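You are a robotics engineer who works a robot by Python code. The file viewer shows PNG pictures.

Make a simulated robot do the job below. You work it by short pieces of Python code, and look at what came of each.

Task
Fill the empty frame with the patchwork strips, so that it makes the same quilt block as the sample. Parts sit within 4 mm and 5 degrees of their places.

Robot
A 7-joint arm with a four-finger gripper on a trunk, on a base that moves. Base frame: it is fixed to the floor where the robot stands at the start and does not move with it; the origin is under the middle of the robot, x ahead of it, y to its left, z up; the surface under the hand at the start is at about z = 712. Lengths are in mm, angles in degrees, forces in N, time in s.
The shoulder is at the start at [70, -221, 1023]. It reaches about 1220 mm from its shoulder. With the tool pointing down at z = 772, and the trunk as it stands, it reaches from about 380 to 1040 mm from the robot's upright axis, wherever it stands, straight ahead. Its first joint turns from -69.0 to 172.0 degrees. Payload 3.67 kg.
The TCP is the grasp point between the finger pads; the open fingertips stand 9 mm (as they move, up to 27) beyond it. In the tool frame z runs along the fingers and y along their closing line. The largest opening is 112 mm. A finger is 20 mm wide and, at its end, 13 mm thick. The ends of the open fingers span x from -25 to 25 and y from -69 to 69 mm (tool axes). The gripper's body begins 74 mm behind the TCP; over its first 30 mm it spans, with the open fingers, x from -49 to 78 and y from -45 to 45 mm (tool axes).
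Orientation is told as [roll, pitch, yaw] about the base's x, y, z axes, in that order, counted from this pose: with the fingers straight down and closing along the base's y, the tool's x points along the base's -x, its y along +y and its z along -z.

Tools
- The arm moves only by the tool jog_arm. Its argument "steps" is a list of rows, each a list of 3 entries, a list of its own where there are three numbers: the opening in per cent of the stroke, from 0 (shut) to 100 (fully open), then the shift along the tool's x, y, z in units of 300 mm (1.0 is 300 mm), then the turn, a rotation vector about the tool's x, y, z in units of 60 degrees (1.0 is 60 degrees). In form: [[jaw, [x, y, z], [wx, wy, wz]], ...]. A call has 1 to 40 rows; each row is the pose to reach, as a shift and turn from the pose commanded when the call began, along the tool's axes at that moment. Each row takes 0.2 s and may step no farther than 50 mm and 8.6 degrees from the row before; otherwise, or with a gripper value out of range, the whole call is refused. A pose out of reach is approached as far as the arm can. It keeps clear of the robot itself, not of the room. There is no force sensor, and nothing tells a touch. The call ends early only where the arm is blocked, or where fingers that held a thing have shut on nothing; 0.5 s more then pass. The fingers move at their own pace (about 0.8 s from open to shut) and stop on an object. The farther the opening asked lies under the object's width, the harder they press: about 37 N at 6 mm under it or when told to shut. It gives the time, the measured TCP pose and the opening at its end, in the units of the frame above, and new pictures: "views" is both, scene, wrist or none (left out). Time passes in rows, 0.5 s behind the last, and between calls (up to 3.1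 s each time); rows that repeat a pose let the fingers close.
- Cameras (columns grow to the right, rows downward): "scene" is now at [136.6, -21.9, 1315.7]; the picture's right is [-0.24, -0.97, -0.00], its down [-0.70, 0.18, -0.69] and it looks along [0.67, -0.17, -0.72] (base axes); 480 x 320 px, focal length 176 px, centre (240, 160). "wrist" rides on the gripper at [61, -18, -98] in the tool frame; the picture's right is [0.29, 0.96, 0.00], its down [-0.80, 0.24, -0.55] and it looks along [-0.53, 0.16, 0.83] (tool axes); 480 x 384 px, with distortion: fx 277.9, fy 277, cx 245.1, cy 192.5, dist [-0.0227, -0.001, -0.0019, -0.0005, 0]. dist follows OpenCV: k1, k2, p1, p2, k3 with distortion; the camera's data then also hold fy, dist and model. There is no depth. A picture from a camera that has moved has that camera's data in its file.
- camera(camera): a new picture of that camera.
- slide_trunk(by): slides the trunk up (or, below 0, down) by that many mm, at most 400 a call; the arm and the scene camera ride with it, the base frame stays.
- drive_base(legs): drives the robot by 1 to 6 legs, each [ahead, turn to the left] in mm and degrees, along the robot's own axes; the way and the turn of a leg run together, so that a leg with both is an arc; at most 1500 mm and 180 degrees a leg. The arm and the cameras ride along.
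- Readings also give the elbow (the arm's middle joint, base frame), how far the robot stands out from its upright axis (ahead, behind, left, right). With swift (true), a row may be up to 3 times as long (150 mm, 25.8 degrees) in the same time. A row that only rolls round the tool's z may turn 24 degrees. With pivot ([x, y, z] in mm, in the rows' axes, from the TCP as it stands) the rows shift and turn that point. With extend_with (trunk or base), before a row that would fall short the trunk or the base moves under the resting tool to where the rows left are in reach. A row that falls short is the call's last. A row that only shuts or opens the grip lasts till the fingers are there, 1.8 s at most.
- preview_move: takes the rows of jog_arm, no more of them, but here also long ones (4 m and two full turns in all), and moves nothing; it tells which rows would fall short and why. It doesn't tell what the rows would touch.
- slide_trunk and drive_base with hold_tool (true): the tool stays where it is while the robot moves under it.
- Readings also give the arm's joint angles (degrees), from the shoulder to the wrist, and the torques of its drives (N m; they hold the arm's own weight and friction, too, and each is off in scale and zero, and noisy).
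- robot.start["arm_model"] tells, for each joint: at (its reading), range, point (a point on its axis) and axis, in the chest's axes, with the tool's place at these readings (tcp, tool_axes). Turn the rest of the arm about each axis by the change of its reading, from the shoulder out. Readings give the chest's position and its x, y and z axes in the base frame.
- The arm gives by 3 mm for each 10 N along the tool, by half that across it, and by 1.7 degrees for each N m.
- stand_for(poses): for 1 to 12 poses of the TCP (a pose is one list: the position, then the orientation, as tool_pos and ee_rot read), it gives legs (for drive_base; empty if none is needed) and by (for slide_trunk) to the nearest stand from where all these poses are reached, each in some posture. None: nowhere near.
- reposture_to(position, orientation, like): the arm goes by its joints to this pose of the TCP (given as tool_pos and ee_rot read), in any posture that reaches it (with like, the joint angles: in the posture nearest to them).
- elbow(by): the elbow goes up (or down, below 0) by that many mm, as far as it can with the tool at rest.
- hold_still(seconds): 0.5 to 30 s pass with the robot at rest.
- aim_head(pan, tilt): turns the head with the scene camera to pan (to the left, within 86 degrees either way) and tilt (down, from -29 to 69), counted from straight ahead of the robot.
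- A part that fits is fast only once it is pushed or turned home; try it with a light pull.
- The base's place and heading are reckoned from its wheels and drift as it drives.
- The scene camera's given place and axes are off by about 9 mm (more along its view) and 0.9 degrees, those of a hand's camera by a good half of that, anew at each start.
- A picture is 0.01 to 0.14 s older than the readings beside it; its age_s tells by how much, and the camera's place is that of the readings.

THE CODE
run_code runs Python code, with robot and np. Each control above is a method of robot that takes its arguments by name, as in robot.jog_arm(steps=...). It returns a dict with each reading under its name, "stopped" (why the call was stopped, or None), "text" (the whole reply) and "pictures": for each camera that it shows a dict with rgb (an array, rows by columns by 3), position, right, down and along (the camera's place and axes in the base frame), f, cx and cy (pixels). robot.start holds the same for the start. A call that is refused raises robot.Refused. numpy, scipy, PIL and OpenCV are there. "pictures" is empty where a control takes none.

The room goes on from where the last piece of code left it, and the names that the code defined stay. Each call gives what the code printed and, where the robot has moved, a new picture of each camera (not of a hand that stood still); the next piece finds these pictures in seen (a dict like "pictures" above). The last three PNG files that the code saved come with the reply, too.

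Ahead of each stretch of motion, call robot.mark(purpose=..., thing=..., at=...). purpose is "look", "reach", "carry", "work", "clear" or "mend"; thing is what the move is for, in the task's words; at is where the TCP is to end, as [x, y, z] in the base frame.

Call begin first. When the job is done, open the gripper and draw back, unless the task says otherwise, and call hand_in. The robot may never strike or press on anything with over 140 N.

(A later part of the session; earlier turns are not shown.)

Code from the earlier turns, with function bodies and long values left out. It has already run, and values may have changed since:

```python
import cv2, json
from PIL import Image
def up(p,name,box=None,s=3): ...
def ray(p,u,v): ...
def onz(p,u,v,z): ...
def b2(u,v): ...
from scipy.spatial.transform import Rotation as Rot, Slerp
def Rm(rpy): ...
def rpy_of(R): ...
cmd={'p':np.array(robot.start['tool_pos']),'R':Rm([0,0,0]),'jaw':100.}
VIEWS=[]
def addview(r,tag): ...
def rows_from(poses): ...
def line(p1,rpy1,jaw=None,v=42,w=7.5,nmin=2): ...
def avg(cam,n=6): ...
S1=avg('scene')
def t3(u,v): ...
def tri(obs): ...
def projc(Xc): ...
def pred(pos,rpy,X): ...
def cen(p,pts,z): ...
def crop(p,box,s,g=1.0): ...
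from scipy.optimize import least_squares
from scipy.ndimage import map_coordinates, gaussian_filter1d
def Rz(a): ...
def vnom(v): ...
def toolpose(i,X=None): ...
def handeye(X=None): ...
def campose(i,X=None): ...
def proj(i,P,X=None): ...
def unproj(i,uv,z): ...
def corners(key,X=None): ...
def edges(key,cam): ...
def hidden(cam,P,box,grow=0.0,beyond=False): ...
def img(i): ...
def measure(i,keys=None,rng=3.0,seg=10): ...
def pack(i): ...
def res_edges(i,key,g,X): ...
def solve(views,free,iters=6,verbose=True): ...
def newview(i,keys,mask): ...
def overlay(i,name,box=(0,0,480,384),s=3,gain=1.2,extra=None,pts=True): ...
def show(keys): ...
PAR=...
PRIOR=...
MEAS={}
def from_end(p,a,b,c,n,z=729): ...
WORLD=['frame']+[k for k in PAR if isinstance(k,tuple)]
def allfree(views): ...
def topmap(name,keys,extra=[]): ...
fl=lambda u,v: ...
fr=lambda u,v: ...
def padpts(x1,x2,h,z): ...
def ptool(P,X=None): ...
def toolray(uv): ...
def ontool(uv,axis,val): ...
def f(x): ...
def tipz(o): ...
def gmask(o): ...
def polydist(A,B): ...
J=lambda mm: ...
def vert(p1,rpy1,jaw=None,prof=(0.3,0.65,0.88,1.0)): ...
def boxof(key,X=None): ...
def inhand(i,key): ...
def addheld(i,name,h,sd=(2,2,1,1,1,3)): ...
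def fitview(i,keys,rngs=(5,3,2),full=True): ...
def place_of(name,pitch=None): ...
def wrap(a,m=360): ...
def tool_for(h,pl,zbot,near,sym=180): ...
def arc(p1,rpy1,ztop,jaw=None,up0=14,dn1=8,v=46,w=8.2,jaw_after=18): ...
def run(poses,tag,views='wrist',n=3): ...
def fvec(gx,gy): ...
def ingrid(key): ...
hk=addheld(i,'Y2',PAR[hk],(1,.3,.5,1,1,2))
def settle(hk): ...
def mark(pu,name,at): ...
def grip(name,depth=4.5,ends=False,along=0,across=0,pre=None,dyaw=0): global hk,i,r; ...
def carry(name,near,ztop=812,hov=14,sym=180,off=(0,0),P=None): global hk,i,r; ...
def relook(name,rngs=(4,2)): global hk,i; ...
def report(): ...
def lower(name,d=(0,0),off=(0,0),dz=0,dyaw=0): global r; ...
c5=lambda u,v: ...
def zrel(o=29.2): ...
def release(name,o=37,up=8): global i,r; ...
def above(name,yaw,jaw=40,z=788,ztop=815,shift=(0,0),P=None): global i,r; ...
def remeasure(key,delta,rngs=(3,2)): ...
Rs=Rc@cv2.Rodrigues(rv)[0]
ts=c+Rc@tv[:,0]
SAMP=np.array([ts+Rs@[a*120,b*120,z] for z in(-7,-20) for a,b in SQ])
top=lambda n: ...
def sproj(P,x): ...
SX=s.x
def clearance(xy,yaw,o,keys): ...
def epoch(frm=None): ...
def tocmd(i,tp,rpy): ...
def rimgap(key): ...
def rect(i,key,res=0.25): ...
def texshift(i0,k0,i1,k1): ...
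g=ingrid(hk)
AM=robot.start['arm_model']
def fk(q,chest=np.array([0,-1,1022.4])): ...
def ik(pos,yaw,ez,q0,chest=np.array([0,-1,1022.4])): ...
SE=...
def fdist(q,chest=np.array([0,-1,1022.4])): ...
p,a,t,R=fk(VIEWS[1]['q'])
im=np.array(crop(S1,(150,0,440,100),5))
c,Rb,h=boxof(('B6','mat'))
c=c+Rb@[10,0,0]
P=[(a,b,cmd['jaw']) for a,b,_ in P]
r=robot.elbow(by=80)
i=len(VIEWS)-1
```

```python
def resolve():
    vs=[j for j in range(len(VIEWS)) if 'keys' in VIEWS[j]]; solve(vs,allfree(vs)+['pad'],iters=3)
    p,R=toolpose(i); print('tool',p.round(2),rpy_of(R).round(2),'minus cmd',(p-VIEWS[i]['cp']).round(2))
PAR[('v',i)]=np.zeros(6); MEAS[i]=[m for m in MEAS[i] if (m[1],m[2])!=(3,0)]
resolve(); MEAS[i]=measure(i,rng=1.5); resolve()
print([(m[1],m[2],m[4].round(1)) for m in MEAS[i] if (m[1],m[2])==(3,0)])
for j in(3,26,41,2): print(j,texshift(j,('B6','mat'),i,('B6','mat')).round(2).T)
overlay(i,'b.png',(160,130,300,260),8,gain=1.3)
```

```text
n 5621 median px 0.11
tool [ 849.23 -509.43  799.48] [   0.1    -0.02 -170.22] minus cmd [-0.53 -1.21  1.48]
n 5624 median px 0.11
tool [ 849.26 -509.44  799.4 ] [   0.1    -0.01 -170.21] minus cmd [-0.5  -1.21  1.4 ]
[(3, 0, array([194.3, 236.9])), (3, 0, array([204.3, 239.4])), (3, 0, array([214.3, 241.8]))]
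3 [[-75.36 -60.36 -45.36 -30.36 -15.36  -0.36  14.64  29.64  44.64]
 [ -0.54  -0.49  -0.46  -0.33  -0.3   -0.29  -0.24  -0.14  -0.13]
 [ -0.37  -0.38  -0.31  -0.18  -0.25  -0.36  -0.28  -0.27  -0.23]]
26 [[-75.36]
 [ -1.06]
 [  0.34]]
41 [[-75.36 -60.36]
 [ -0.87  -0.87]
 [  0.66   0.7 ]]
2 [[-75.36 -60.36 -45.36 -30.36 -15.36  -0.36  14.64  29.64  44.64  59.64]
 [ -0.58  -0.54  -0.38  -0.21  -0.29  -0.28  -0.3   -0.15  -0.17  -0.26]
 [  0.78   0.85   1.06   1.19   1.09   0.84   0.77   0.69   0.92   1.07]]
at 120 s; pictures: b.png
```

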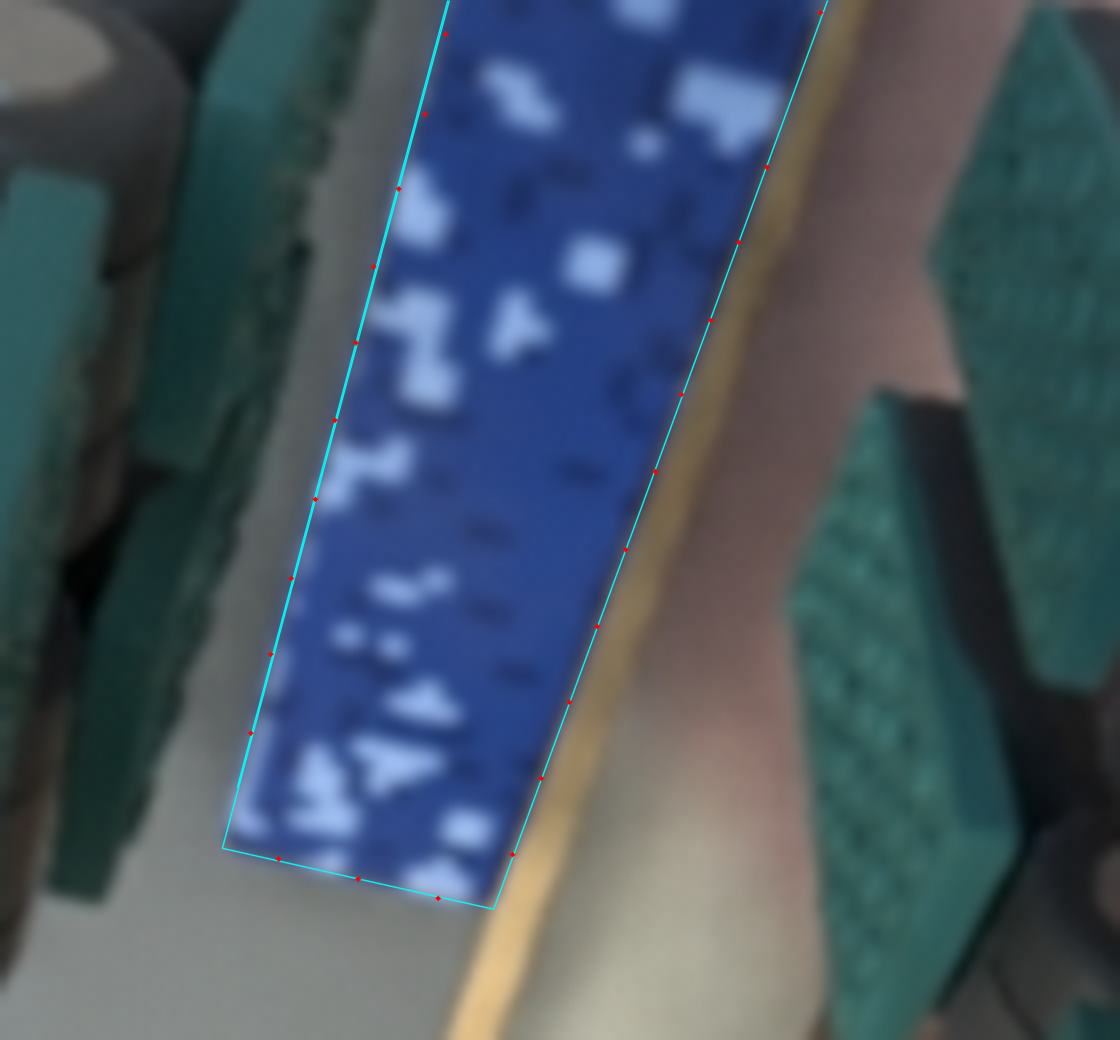

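```python
_measure=measure
def measure(i,keys=None,rng=3.0,seg=10):
    keys=keys or VIEWS[i]['keys']; out=[]
    for k in keys: out+=_measure(i,[k],min(rng,1.8) if k[0] in('B6','B7') else rng,seg)
    return out
iB6=i
grip('B6',depth=1.9,along=10); print(fdist(r['joint angles'])); print(texshift(iB6,('B6','mat'),i,hk).round(2).T)
overlay(i,'a.png',gain=1.2)
```

```text
grip at [ 849.8 -509.2  758.3] -170.7 {('B6', -1): 4.9, ('B6', 1): 4.9}
grip B6 | view 57 | stopped None | t 121.7 | pos [849.3, -507.7, 758.9] cmd [ 850.2 -508.   757.4] | rot [0.0, 0.0, -170.8] cmd [  -0.     0.  -170.7] | open 29.5
   q [116.1, 48.2, 39.8, 76.5, 115.6, 66.5, 6.1] tq [49.59, -16.53, 8.24, -10.91, -0.39, -0.2, 0.19] elbow [409.8, -592.5, 1156.3] chest [-0.1, -1.5, 1022.5]
n 5649 median px 0.11
tool [ 849.67 -508.79  758.6 ] [   0.     -0.   -170.79] minus cmd [-0.57 -0.75  1.21]
('B6', 'held', 57) [ -10.15   -0.08   30.38   -0.32    0.2  -180.1 ] +- [0.84 0.14 0.53 0.93 0.37 0.11]
grip depth 1.61
(np.float64(86.0), np.float64(147.0))
[[-75.36 -60.36 -45.36 -30.36 -15.36  -0.36  14.64  29.64  44.64  59.64]
 [ -0.06  -0.12  -0.17  -0.14  -0.12  -0.    -0.04   0.01   0.12   0.2 ]
 [ -0.12  -0.12  -0.04  -0.06  -0.07  -0.1   -0.07  -0.1   -0.06   0.01]]
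at 122 s; pictures: scene, wrist, a.png
```

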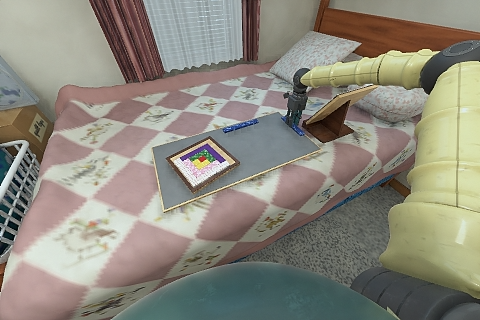

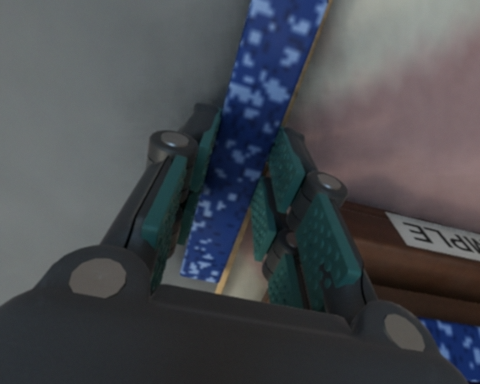

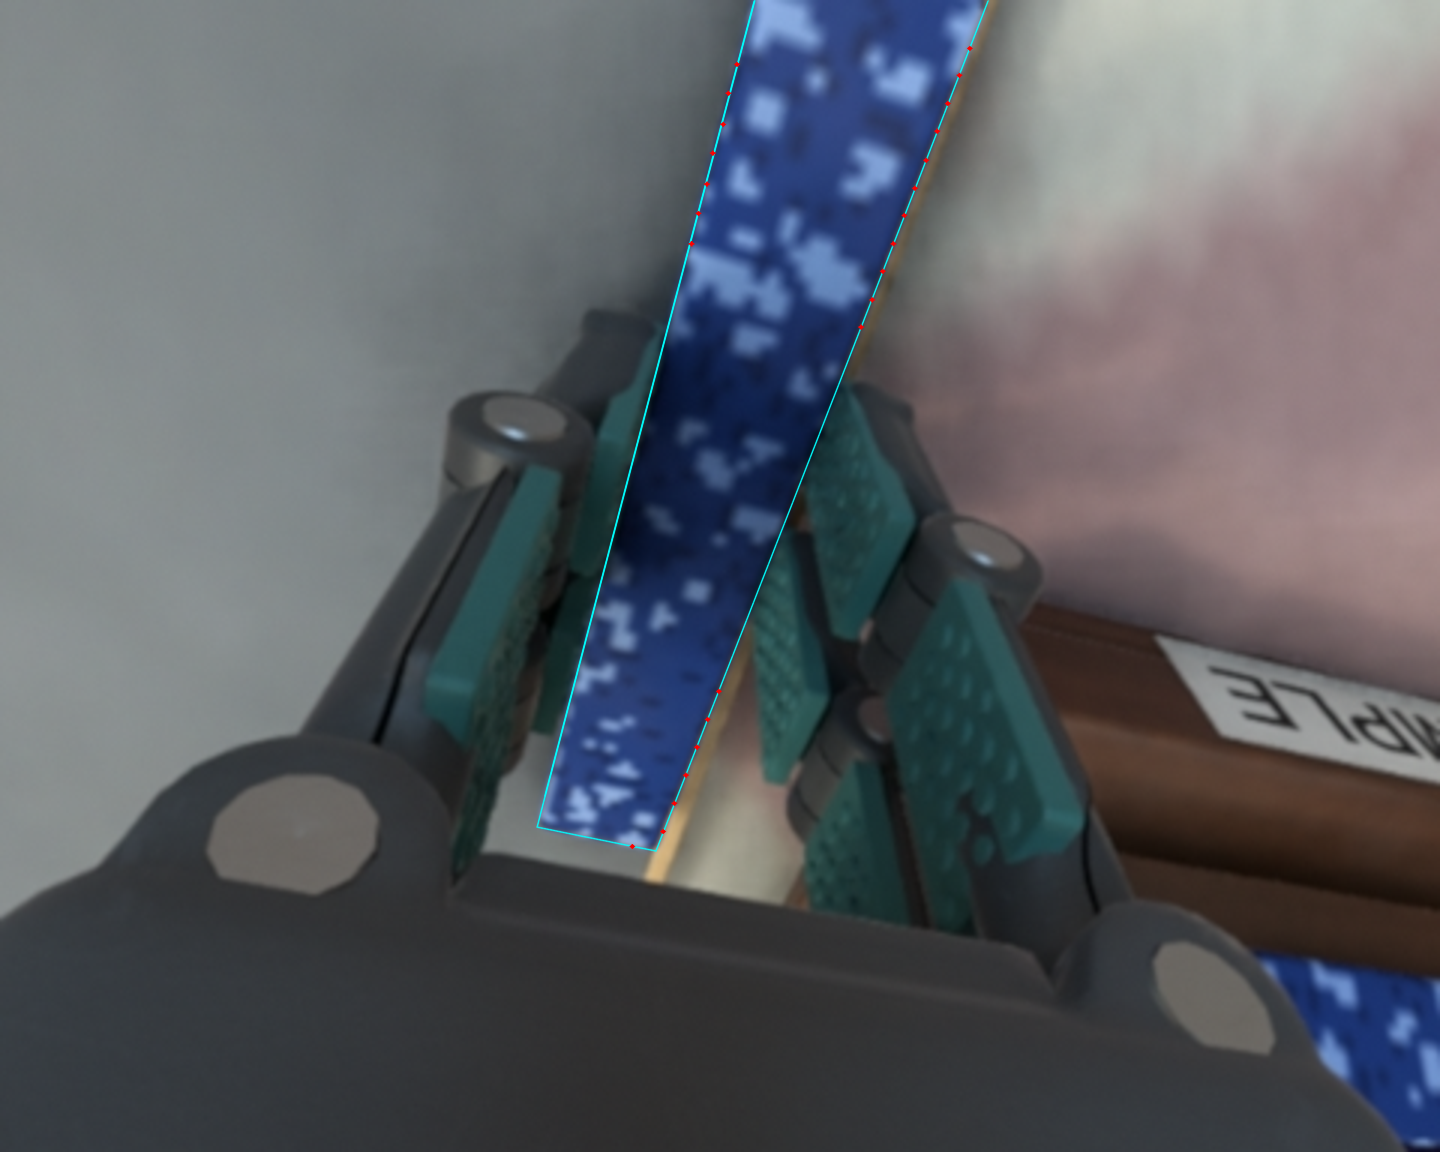

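```python
carry('B6',-155,806,hov=12,off=(-3,0)); print(texshift(iB6,('B6','mat'),i,hk).round(2).T); overlay(i,'a.png',gain=1.1)
```

```text
B6 above place | view 58 | stopped None | t 124.8 | pos [734.5, -85.1, 789.1] cmd [735.5 -84.6 787.7] | rot [0.0, 0.2, -154.7] cmd [   0.     0.  -154.6] | open 29.5
   q [120.9, 26.4, 46.7, 103.4, 114.2, 58.7, 34.1] tq [50.54, -6.03, 8.53, -9.72, -0.55, -0.17, 0.19] elbow [493.3, -426.1, 1247.8] chest [0.1, -1.2, 1022.4]
n 5716 median px 0.11
tool [734.85 -85.59 788.2 ] [  -0.05   -0.09 -154.56] minus cmd [-0.62 -0.95  0.47]
z [723.89 735.72] +- [0.17 0.16]
frame [700.29  -0.32  25.28] +- [0.11 0.1  0.05]
('B6', 'held', 58) [ -10.1    -0.08   30.17   -0.13   -0.07 -180.04] +- [0.76 0.11 0.37 0.88 0.34 0.11]
held [-2.05  0.36 17.51  0.11]
{'R': [-0.01, 0.19, -0.07], 'Y2': [-1.12, 0.05, 0.88], 'Y1': [0.2, 0.38, -0.28], 'G3': [-0.96, 0.52, 0.35], 'G2': [-0.49, 0.35, 0.58], 'Pk3': [-0.84, 0.21, -0.33], 'Pu4': [-1.01, -0.86, 0.34], 'Pk4': [0.07, 0.34, 0.42], 'Pu5': [0.42, 0.76, 0.21], 'W5': [-0.89, 0.73, 0.08], 'W6': [0.15, 0.18, -0.33]}
[[-75.35 -60.35 -45.35 -30.35 -15.35  -0.35  14.65  29.65  44.65  59.65]
 [ -0.23  -0.21  -0.16  -0.07  -0.03   0.05   0.09   0.16   0.21   0.24]
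 [ -0.06  -0.03   0.02  -0.    -0.01  -0.06  -0.03  -0.04  -0.02   0.  ]]
at 125 s; pictures: scene, wrist, a.png
```

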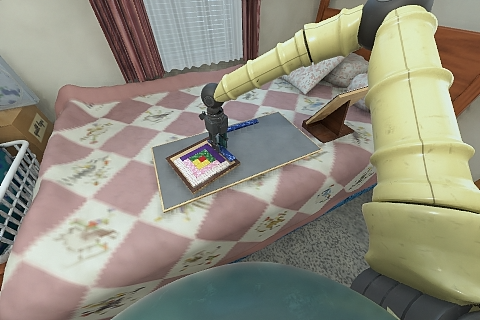

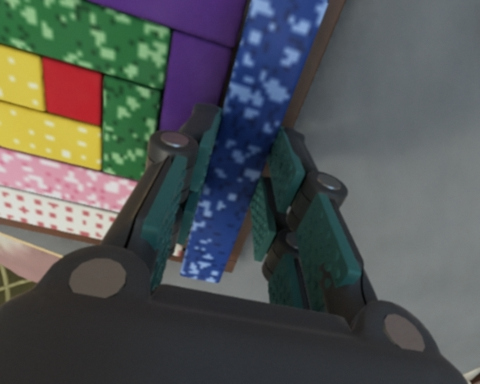

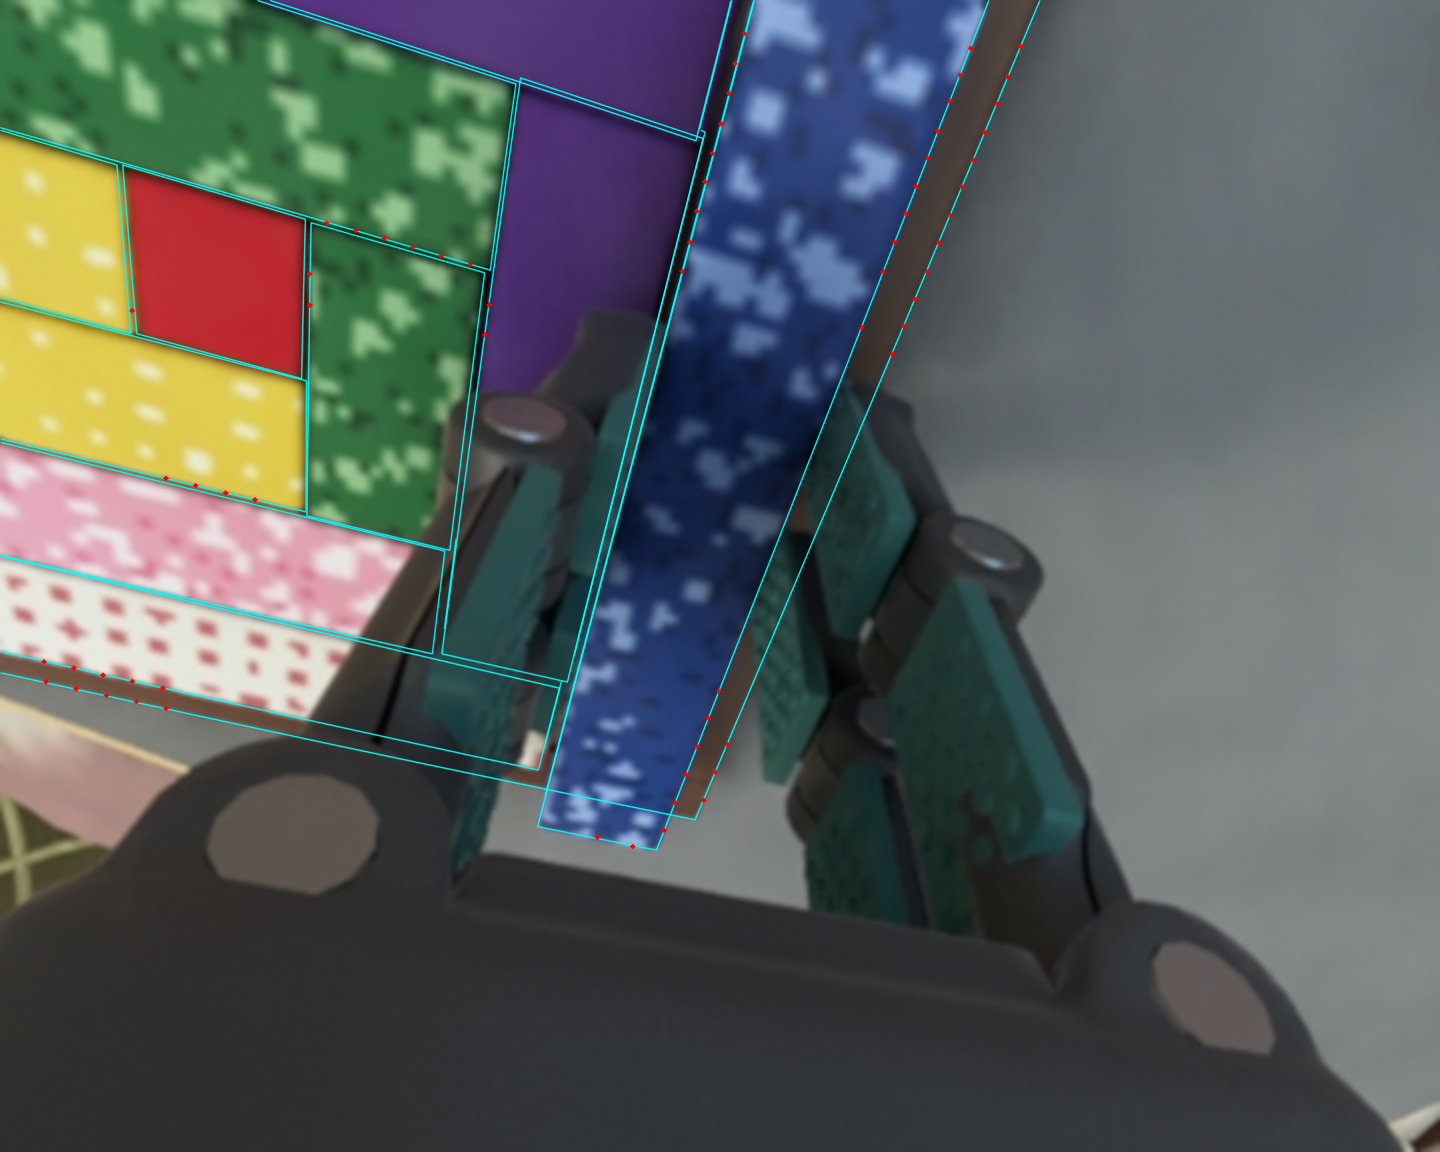

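```python
epoch()
lower('B6',(0.2,-0.35),(-2.8,0),dz=-0.3); g=ingrid(hk); print(rimgap(hk))
if rimgap(hk).min()>0.4 and g[1]>-1.2 and g[2]<8: release('B6',o=39)
overlay(i,'a.png',(0,0,360,300),4,pts=False,gain=1.2)
```

```text
B6 down | view 59 | stopped None | t 125.6 | pos [735.3, -81.1, 779.0] cmd [735.1 -82.3 775.9] | rot [0.0, 0.2, -154.6] cmd [   0.     0.  -154.7] | open 29.5
   q [120.1, 25.9, 46.4, 103.2, 113.5, 57.9, 34.6] tq [51.34, -6.15, 7.94, -9.91, -0.33, -0.16, -0.03] elbow [498.0, -426.7, 1239.2] chest [0.0, -1.0, 1022.4]
n 5760 median px 0.11
tool [735.32 -82.6  777.05] [  -0.09   -0.06 -154.57] minus cmd [ 0.26 -0.31  1.15]
z [723.9  735.75] +- [0.17 0.16]
frame [700.29  -0.33  25.27] +- [0.11 0.1  0.05]
('B6', 'held', 59) [ -10.08   -0.06   30.17   -0.37   -0.07 -180.04] +- [0.77 0.13 0.43 0.97 0.4  0.12]
held [ 0.46 -1.4   6.32  0.12]
{'R': [0.01, 0.19, -0.07], 'Y2': [-1.14, 0.39, 0.78], 'Y1': [0.21, 0.38, -0.28], 'G3': [-0.95, 0.58, 0.34], 'G2': [-0.23, 0.4, 0.6], 'Pk3': [-0.84, 0.21, -0.33], 'Pu4': [-0.56, -0.86, 0.43], 'Pk4': [0.08, 0.38, 0.42], 'Pu5': [0.43, 0.78, 0.22], 'W5': [-0.87, 0.73, 0.09], 'W6': [0.15, 0.37, -0.29]}
[1.19 2.38 1.57 2.32]
at 126 s; pictures: scene, wrist, a.png
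```

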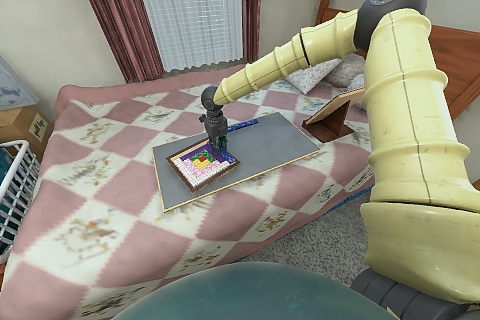

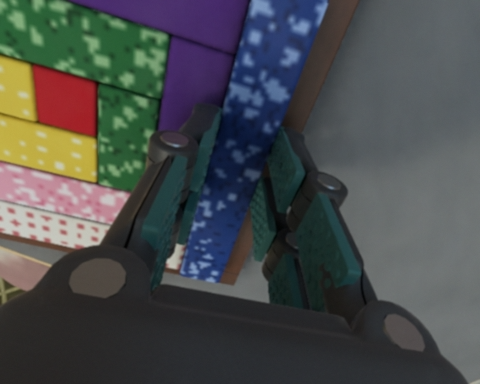

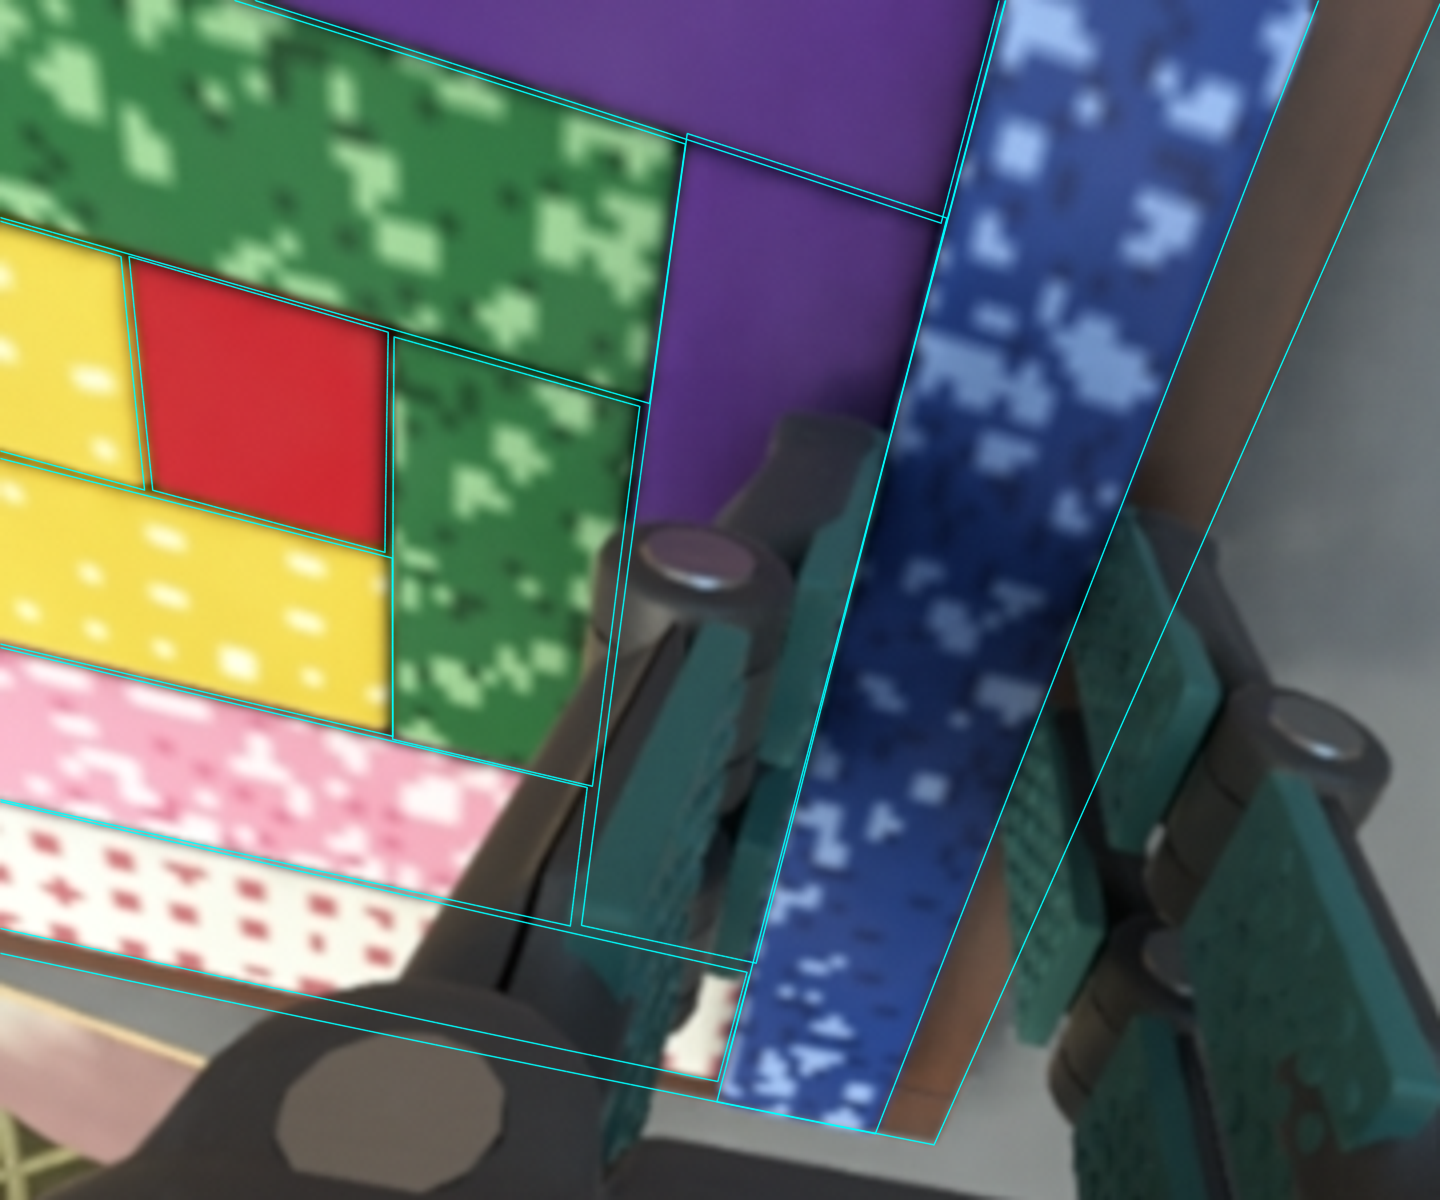

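```python
release('B6',o=39); print(texshift(iB6,('B6','mat'),i,('B6','fr')).round(2).T)
overlay(i,'a.png',(0,0,360,300),4,pts=False,gain=1.2)
above('B7',-78.7,39,z=783,ztop=805)
for j in(2,16,17,21,36): print(j,texshift(j,('B7','mat'),i,('B7','mat')).round(2).T)
```

```text
release B6 | view 60 | stopped None | t 126.9 | pos [735.4, -83.1, 785.5] cmd [735.1 -82.3 783.9] | rot [0.0, 0.2, -154.7] cmd [   0.     0.  -154.7] | open 38.9
   q [120.6, 26.1, 46.7, 103.4, 114.0, 58.4, 34.4] tq [50.73, -6.6, 8.43, -10.33, -0.39, -0.02, 0.12] elbow [494.8, -426.1, 1247.6] chest [0.7, -0.3, 1022.3]
n 5818 median px 0.11
tool [734.47 -83.1  784.67] [  -0.04   -0.05 -154.61] minus cmd [-0.6  -0.81  0.77]
{'R': [0.01, 0.19, -0.07], 'Y2': [-1.13, 0.4, 0.78], 'Y1': [0.21, 0.39, -0.28], 'G3': [-0.95, 0.58, 0.35], 'G2': [-0.18, 0.42, 0.6], 'Pk3': [-0.84, 0.22, -0.33], 'Pu4': [-0.39, -0.85, 0.47], 'Pk4': [0.08, 0.4, 0.42], 'Pu5': [0.44, 0.78, 0.22], 'W5': [-0.86, 0.73, 0.09], 'W6': [0.15, 0.47, -0.27], 'B6': [0.64, -0.66, 0.11]}
[[-75.35 -60.35 -45.35 -30.35 -15.35  -0.35  14.65  29.65  44.65  59.65]
 [  0.45   0.49   0.54   0.63   0.57   0.66   0.67   0.67   0.71   0.7 ]
 [ -0.03  -0.02  -0.    -0.06  -0.06  -0.04  -0.11  -0.11  -0.1   -0.11]]
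above B7 | view 61 | stopped None | t 130.5 | pos [912.9, -235.6, 783.8] cmd [ 913.2 -235.8  783. ] | rot [-0.1, 0.3, -78.8] cmd [  0.    0.  -78.7] | open 38.9
   q [107.3, 31.8, 56.9, 73.9, 111.8, 72.2, -66.9] tq [57.8, -6.88, 9.07, -10.07, -0.43, -0.13, 0.18] elbow [512.5, -469.3, 1137.6] chest [0.7, -0.4, 1022.4]
n 5866 median px 0.11
tool [ 913.07 -236.47  784.39] [ -0.03   0.13 -78.71] minus cmd [-0.16 -0.67  1.39]
z [723.88 735.73] +- [0.17 0.16]
('B7', 'mat') [ 913.28 -236.79  101.56] +- [0.23 0.23 0.08]
2 [[-90.3  -75.3  -60.3  -45.3  -30.3  -15.3   -0.3   14.7   29.7   44.7 ]
 [ -0.44  -0.35  -0.27  -0.17  -0.04   0.2    0.25   0.51   0.37   0.69]
 [  0.07   0.03   0.08   0.15   0.19   0.17   0.16   0.14  -0.08   0.09]]
16 [[-75.3  -60.3  -45.3  -30.3  -15.3 ]
 [ -0.68  -0.65  -0.58  -0.55  -0.47]
 [  0.36   0.35   0.38   0.4    0.41]]
17 [[-75.3  -60.3  -45.3 ]
 [ -0.55  -0.51  -0.45]
 [  0.42   0.44   0.49]]
21 [[-90.3 ]
 [ -0.71]
 [ -0.09]]
36 [[-90.3  -75.3 ]
 [ -0.68  -0.58]
 [  0.68   0.64]]
at 131 s; pictures: scene, wrist, a.png, b.png
```

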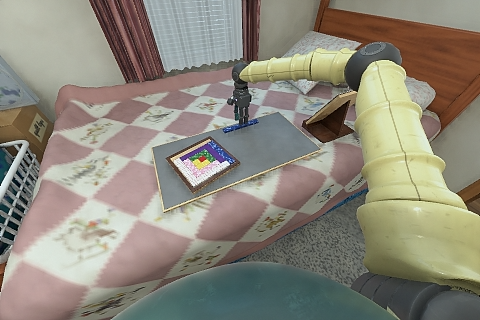

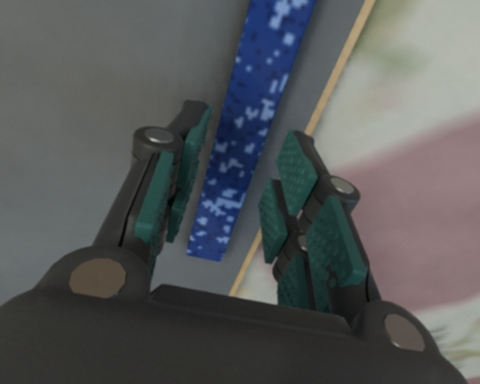

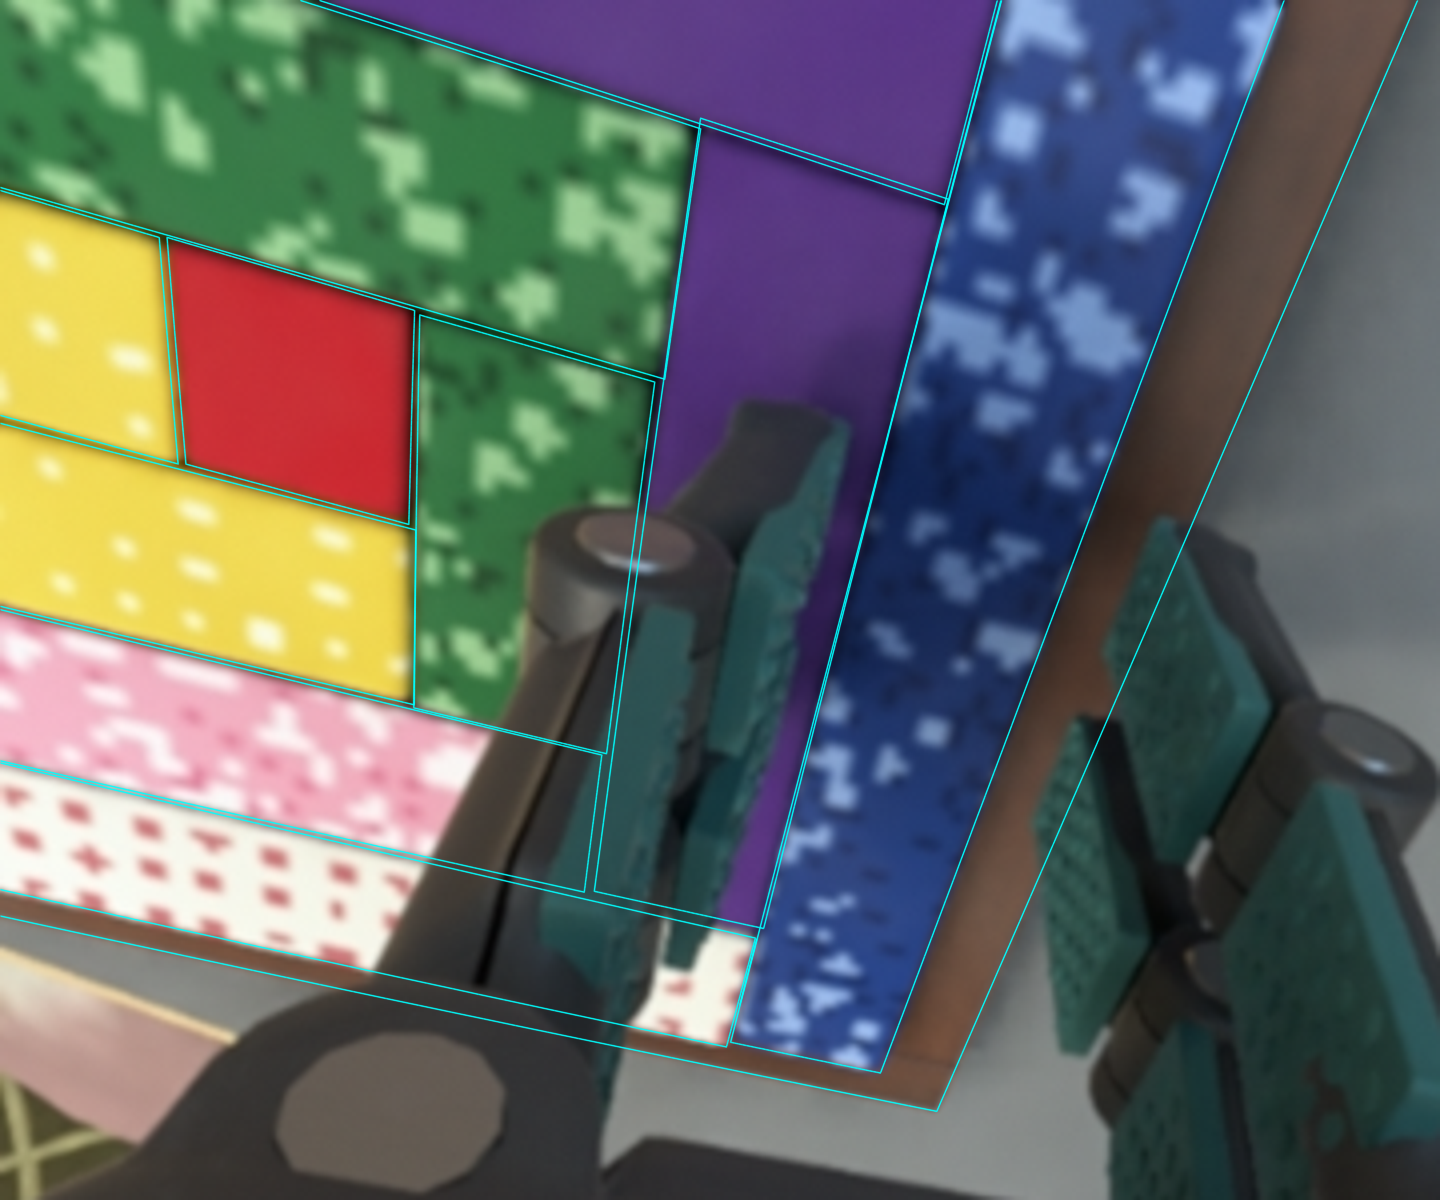

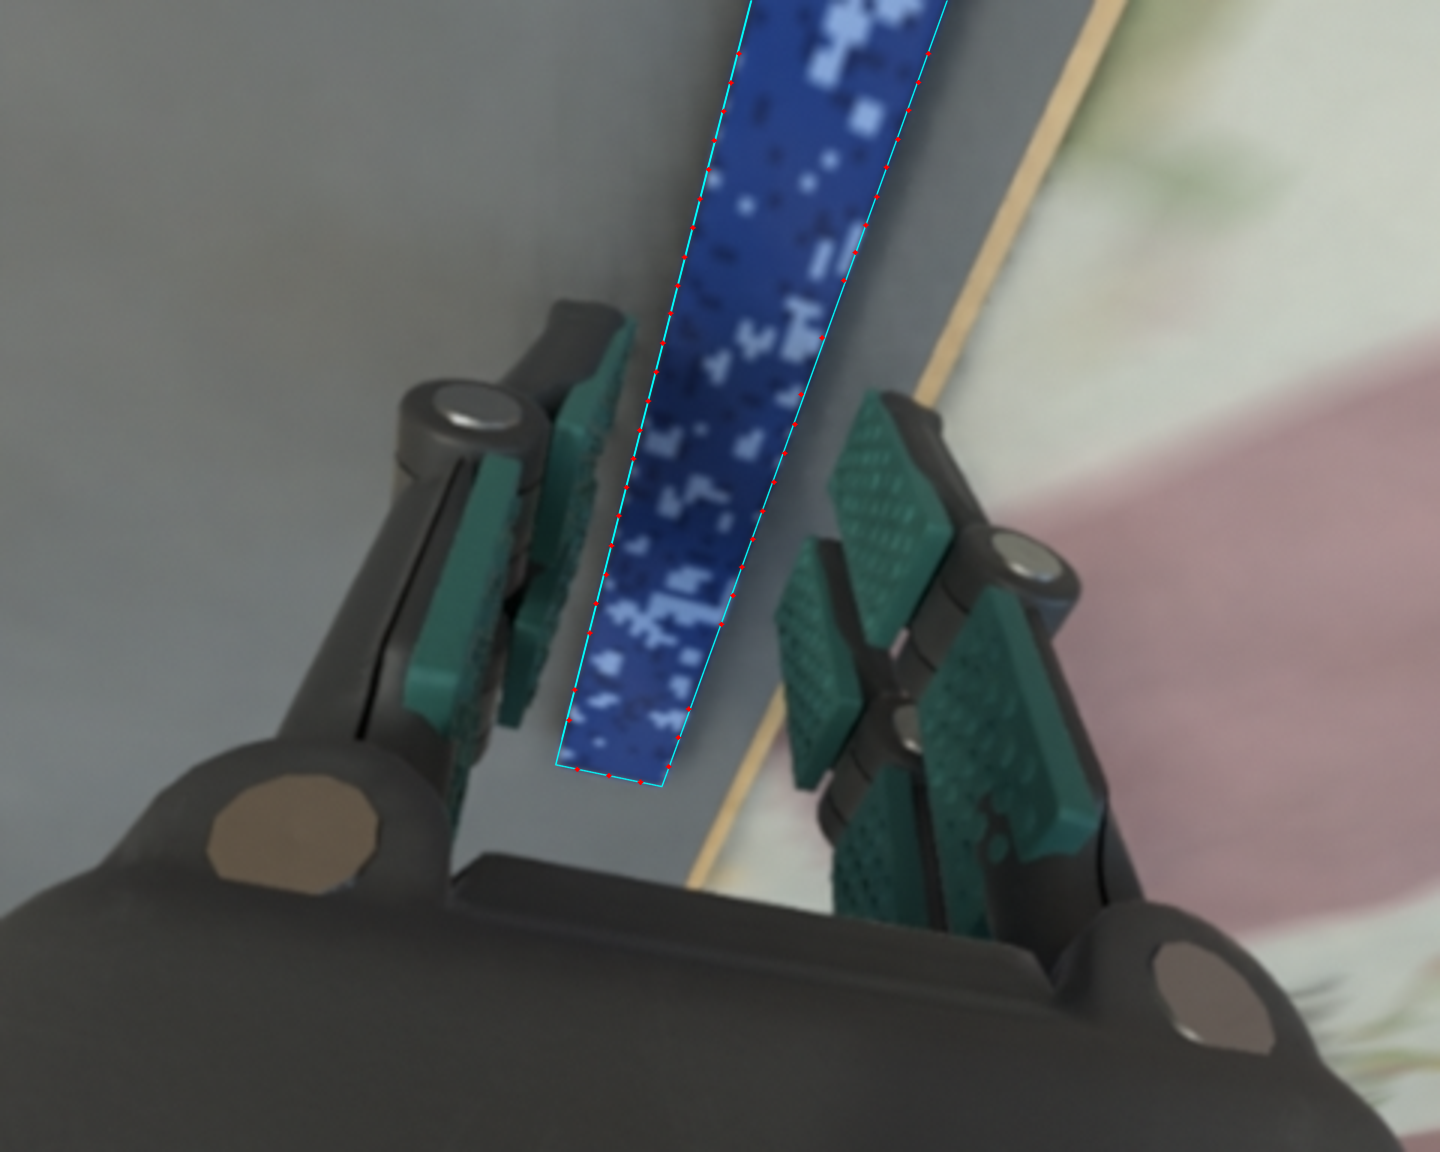

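```python
iB7=i
grip('B7',depth=1.8); print(texshift(iB7,('B7','mat'),i,hk).round(2).T)
assert 28<r['opening']<31 and not r['stopped']
carry('B7',-65,804,hov=12,off=(0,-3)); print(texshift(iB7,('B7','mat'),i,hk).round(2).T); print(texshift(2,('B7','mat'),i,hk).round(2).T); overlay(i,'a.png',gain=1.1)
```

```text
grip at [ 913.3 -236.8  758.4] -78.4 {('B7', -1): 4.9, ('B7', 1): 4.9}
grip B7 | view 62 | stopped None | t 132.1 | pos [912.7, -237.7, 758.7] cmd [ 913.5 -236.   757.5] | rot [0.3, 0.1, -78.4] cmd [  0.   -0.  -78.4] | open 29.6
   q [105.8, 31.8, 56.5, 74.0, 110.9, 70.4, -67.0] tq [58.62, -6.04, 9.05, -9.52, -0.43, -0.09, 0.14] elbow [519.4, -470.6, 1127.3] chest [0.6, -0.3, 1022.4]
n 5893 median px 0.11
tool [ 913.05 -238.17  758.23] [  0.18   0.06 -78.4 ] minus cmd [-0.42 -2.13  0.73]
('B7', 'held', 62) [  1.27   0.    30.06  -0.08   0.18 179.8 ] +- [1.   0.16 0.69 0.94 0.47 0.14]
grip depth 1.99
[[-90.3  -75.3  -60.3  -45.3  -30.3  -15.3   -0.3   14.7   29.7   44.7 ]
 [ -2.14  -2.18  -2.18  -2.21  -2.21  -2.2   -2.17  -2.12  -2.12  -2.05]
 [ -0.05  -0.01  -0.01   0.     0.01   0.01   0.05   0.03   0.04   0.07]]
B7 above place | view 63 | stopped None | t 134.7 | pos [782.7, 38.3, 788.8] cmd [784.4  39.3 787.8] | rot [-0.1, 0.2, -64.7] cmd [  0.    0.  -64.5] | open 29.6
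   q [110.1, 17.7, 60.3, 90.1, 110.8, 67.8, -52.0] tq [54.96, -2.93, 9.77, -9.14, -0.52, -0.16, 0.12] elbow [550.6, -347.0, 1179.6] chest [1.0, -1.7, 1021.8]
n 5958 median px 0.11
tool [782.98  37.54 788.12] [ -0.05   0.11 -64.7 ] minus cmd [-1.42 -1.73  0.34]
z [723.88 735.73] +- [0.17 0.16]
frame [700.33  -0.33  25.28] +- [0.1  0.1  0.05]
('B7', 'held', 63) [  1.27  -0.04  29.88   0.3    0.03 179.9 ] +- [1.   0.11 0.42 0.9  0.45 0.13]
held [ 0.28 -1.09 17.68 -0.08]
{'R': [0.01, 0.2, -0.08], 'Y2': [-1.13, 0.42, 0.78], 'Y1': [-0.21, 0.35, -0.23], 'G3': [-0.95, 0.61, 0.34], 'G2': [-0.1, 0.44, 0.61], 'Pk3': [-0.83, 0.23, -0.33], 'Pu4': [-0.4, -0.85, 0.46], 'Pk4': [0.08, 0.41, 0.43], 'Pu5': [0.44, 1.28, 0.37], 'W5': [-0.87, 0.77, 0.11], 'W6': [0.15, 0.47, -0.27], 'B6': [0.53, -0.68, 0.15]}
[[-90.3  -75.3  -60.3  -45.3  -30.3  -15.3   -0.3   14.7   29.7   44.7 ]
 [ -2.16  -2.15  -2.17  -2.16  -2.09  -2.13  -2.    -2.02  -2.    -1.99]
 [  0.11   0.11   0.08   0.07   0.03   0.07   0.06   0.01   0.     0.02]]
[[-90.3  -75.3  -60.3  -45.3  -30.3  -15.3   -0.3   14.7   29.7   44.7 ]
 [ -2.59  -2.52  -2.4   -2.33  -2.14  -1.94  -1.74  -1.51  -1.63  -1.31]
 [  0.2    0.15   0.16   0.2    0.25   0.24   0.22   0.13  -0.07   0.11]]
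at 135 s; pictures: scene, wrist, a.png
```

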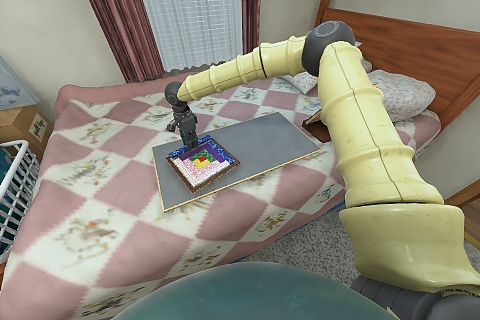

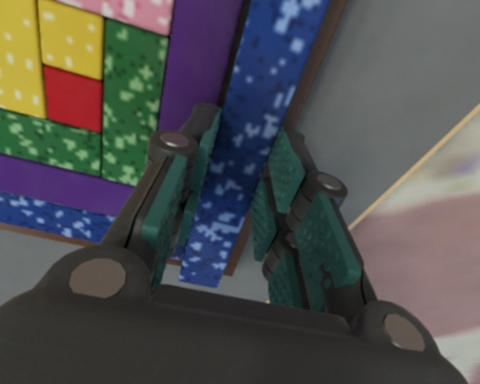

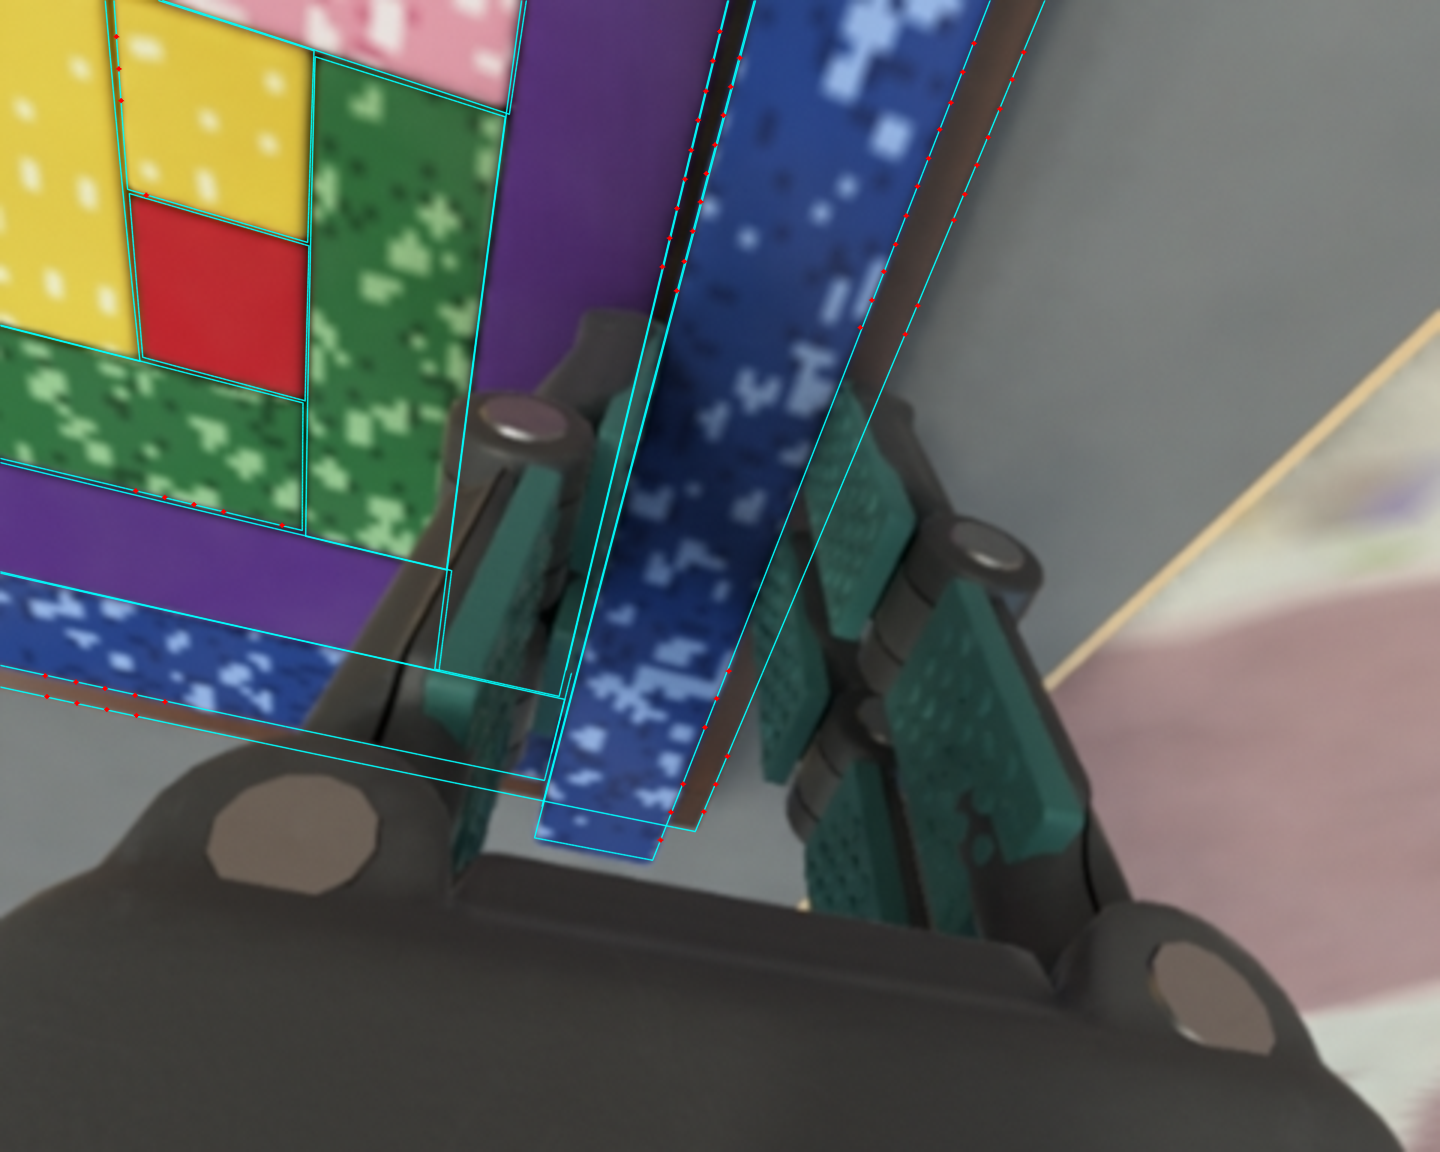

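```python
PAR[hk][0]=-0.4; PAR[hk][2]=29.5; PRIOR[hk]=(PAR[hk].copy(),np.array([.2,.3,.3,1,.3,1]))
def frect(j,xs,ys,z=None):
    x,y,a=PAR['frame']; X,Y=np.meshgrid(xs,ys); z=z or PAR['z'][1]+PAR['dim'][2]
    P=np.stack([X,Y,np.zeros_like(X)],-1)@Rz(a+90).T+[x,y,z]; uv=proj(j,P); I=img(j)
    return np.stack([map_coordinates(I[...,c],[uv[...,1],uv[...,0]],order=1) for c in range(3)],-1)
def rededges(j):
    t=np.arange(-20,20,0.1); out=[]
    for ax in(0,1):
        A=frect(j,t,np.arange(-8,8,.5)).mean(0) if ax==0 else frect(j,np.arange(-8,8,.5),t).mean(1)
        f=A[:,0]-A[:,1]; g=gaussian_filter1d(f,4,order=1); a=t[np.argmax(g[:200])]; b=t[200+np.argmin(g[200:])]; out+=[round((a+b)/2,2),round(b-a,1)]
    return out
for j in(23,24,25,33,48,50,53,55,58,60,63): print(j,VIEWS[j]['tag'],round(VIEWS[j]['rot'][2]),rededges(j))
MEAS[i]=measure(i,rng=2); resolve(); show([hk,('v',i)]); print(ingrid(hk),rededges(i))
```

```text
23 G2 above place -65 [np.float64(0.0), np.float64(28.8), np.float64(-0.05), np.float64(29.1)]
24 G2 down -65 [np.float64(-0.2), np.float64(29.2), np.float64(0.05), np.float64(29.1)]
25 release G2 -65 [np.float64(-0.3), np.float64(29.4), np.float64(0.05), np.float64(29.1)]
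33 Pu4 above place -155 [np.float64(-0.6), np.float64(29.0), np.float64(0.15), np.float64(29.3)]
48 W5 above place -155 [np.float64(-0.25), np.float64(29.1), np.float64(0.1), np.float64(29.0)]
50 release W5 -155 [np.float64(-0.2), np.float64(29.0), np.float64(0.1), np.float64(29.0)]
53 W6 above place 115 [np.float64(-0.7), np.float64(29.2), np.float64(-0.05), np.float64(29.1)]
55 release W6 115 [np.float64(-0.25), np.float64(29.3), np.float64(0.0), np.float64(29.2)]
58 B6 above place -155 [np.float64(-0.3), np.float64(29.0), np.float64(0.3), np.float64(29.0)]
60 release B6 -155 [np.float64(-0.2), np.float64(29.2), np.float64(0.0), np.float64(29.0)]
63 B7 above place -65 [np.float64(0.05), np.float64(29.1), np.float64(0.0), np.float64(29.0)]
n 5957 median px 0.11
tool [783.02  37.46 788.08] [ -0.05   0.12 -64.7 ] minus cmd [-1.38 -1.81  0.3 ]
('B7', 'held', 63) [ -0.4   -0.12  29.51   0.33   0.03 179.89] +- [0.2  0.1  0.28 0.86 0.28 0.11]
('v', 63) [-0.47 -0.22 -0.5  -0.03  0.03 -0.04] +- [0.28 0.35 0.38 0.11 0.14 0.09]
[-1.48 -1.03 17.99 -0.08] [np.float64(-0.05), np.float64(29.1), np.float64(0.0), np.float64(29.0)]
at 135 s; pictures: none, as the robot has not moved
```

```python
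def relook(name,rngs=(3,2)):
    global hk,i
    i=len(VIEWS)-1; hk=addheld(i,name,PAR[hk],(.2,.3,.3,1,.3,1)); PAR.setdefault(('v',i),np.zeros(6))
    fitview(i,WORLD+[hk],rngs); show([hk]); print('held',ingrid(hk)); report()
epoch()
lower('B7',(-0.1,0.5),(0,-2.6),dz=-0.5); g=ingrid(hk); print(rimgap(hk),rededges(i)); print(texshift(2,('B7','mat'),i,hk).round(2).T)
overlay(i,'a.png',(0,0,360,300),4,pts=True,gain=1.2)
```

```text
B7 down | view 64 | stopped None | t 135.6 | pos [781.4, 40.3, 777.2] cmd [782.2  39.8 775.8] | rot [0.0, 0.2, -64.7] cmd [  0.   -0.  -64.5] | open 29.6
   q [109.5, 17.5, 59.9, 90.3, 110.1, 67.1, -51.6] tq [55.53, -2.24, 9.86, -9.4, -0.25, 0.06, 0.21] elbow [553.3, -348.8, 1171.9] chest [0.9, -1.6, 1021.9]
n 5995 median px 0.11
tool [781.39  38.26 776.39] [  0.03   0.03 -64.66] minus cmd [-0.85 -1.51  0.58]
('B7', 'held', 64) [ -0.4   -0.1   29.5    0.33   0.03 179.9 ] +- [0.2  0.11 0.29 1.   0.3  0.11]
held [-0.11  0.08  6.31 -0.04]
{'R': [0.01, 0.2, -0.08], 'Y2': [-1.13, 0.42, 0.78], 'Y1': [0.21, 0.44, -0.27], 'G3': [-0.95, 0.62, 0.34], 'G2': [-0.13, 0.44, 0.64], 'Pk3': [-0.83, 0.24, -0.33], 'Pu4': [-0.43, -0.85, 0.45], 'Pk4': [0.08, 0.42, 0.42], 'Pu5': [0.44, 1.29, 0.37], 'W5': [-0.87, 0.77, 0.11], 'W6': [0.14, 0.47, -0.27], 'B6': [0.3, -0.69, 0.18]}
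[0.84 1.13 1.08 1.   1.06 0.86] [np.float64(0.0), np.float64(29.2), np.float64(0.05), np.float64(29.1)]
[[-75.31 -60.31 -45.31 -30.31 -15.31  -0.31  14.69  29.69  44.69]
 [ -0.45  -0.37  -0.31  -0.2   -0.03   0.11   0.32   0.16   0.44]
 [  0.16   0.18   0.18   0.24   0.23   0.22   0.15  -0.02   0.11]]
at 136 s; pictures: scene, wrist, a.png
```

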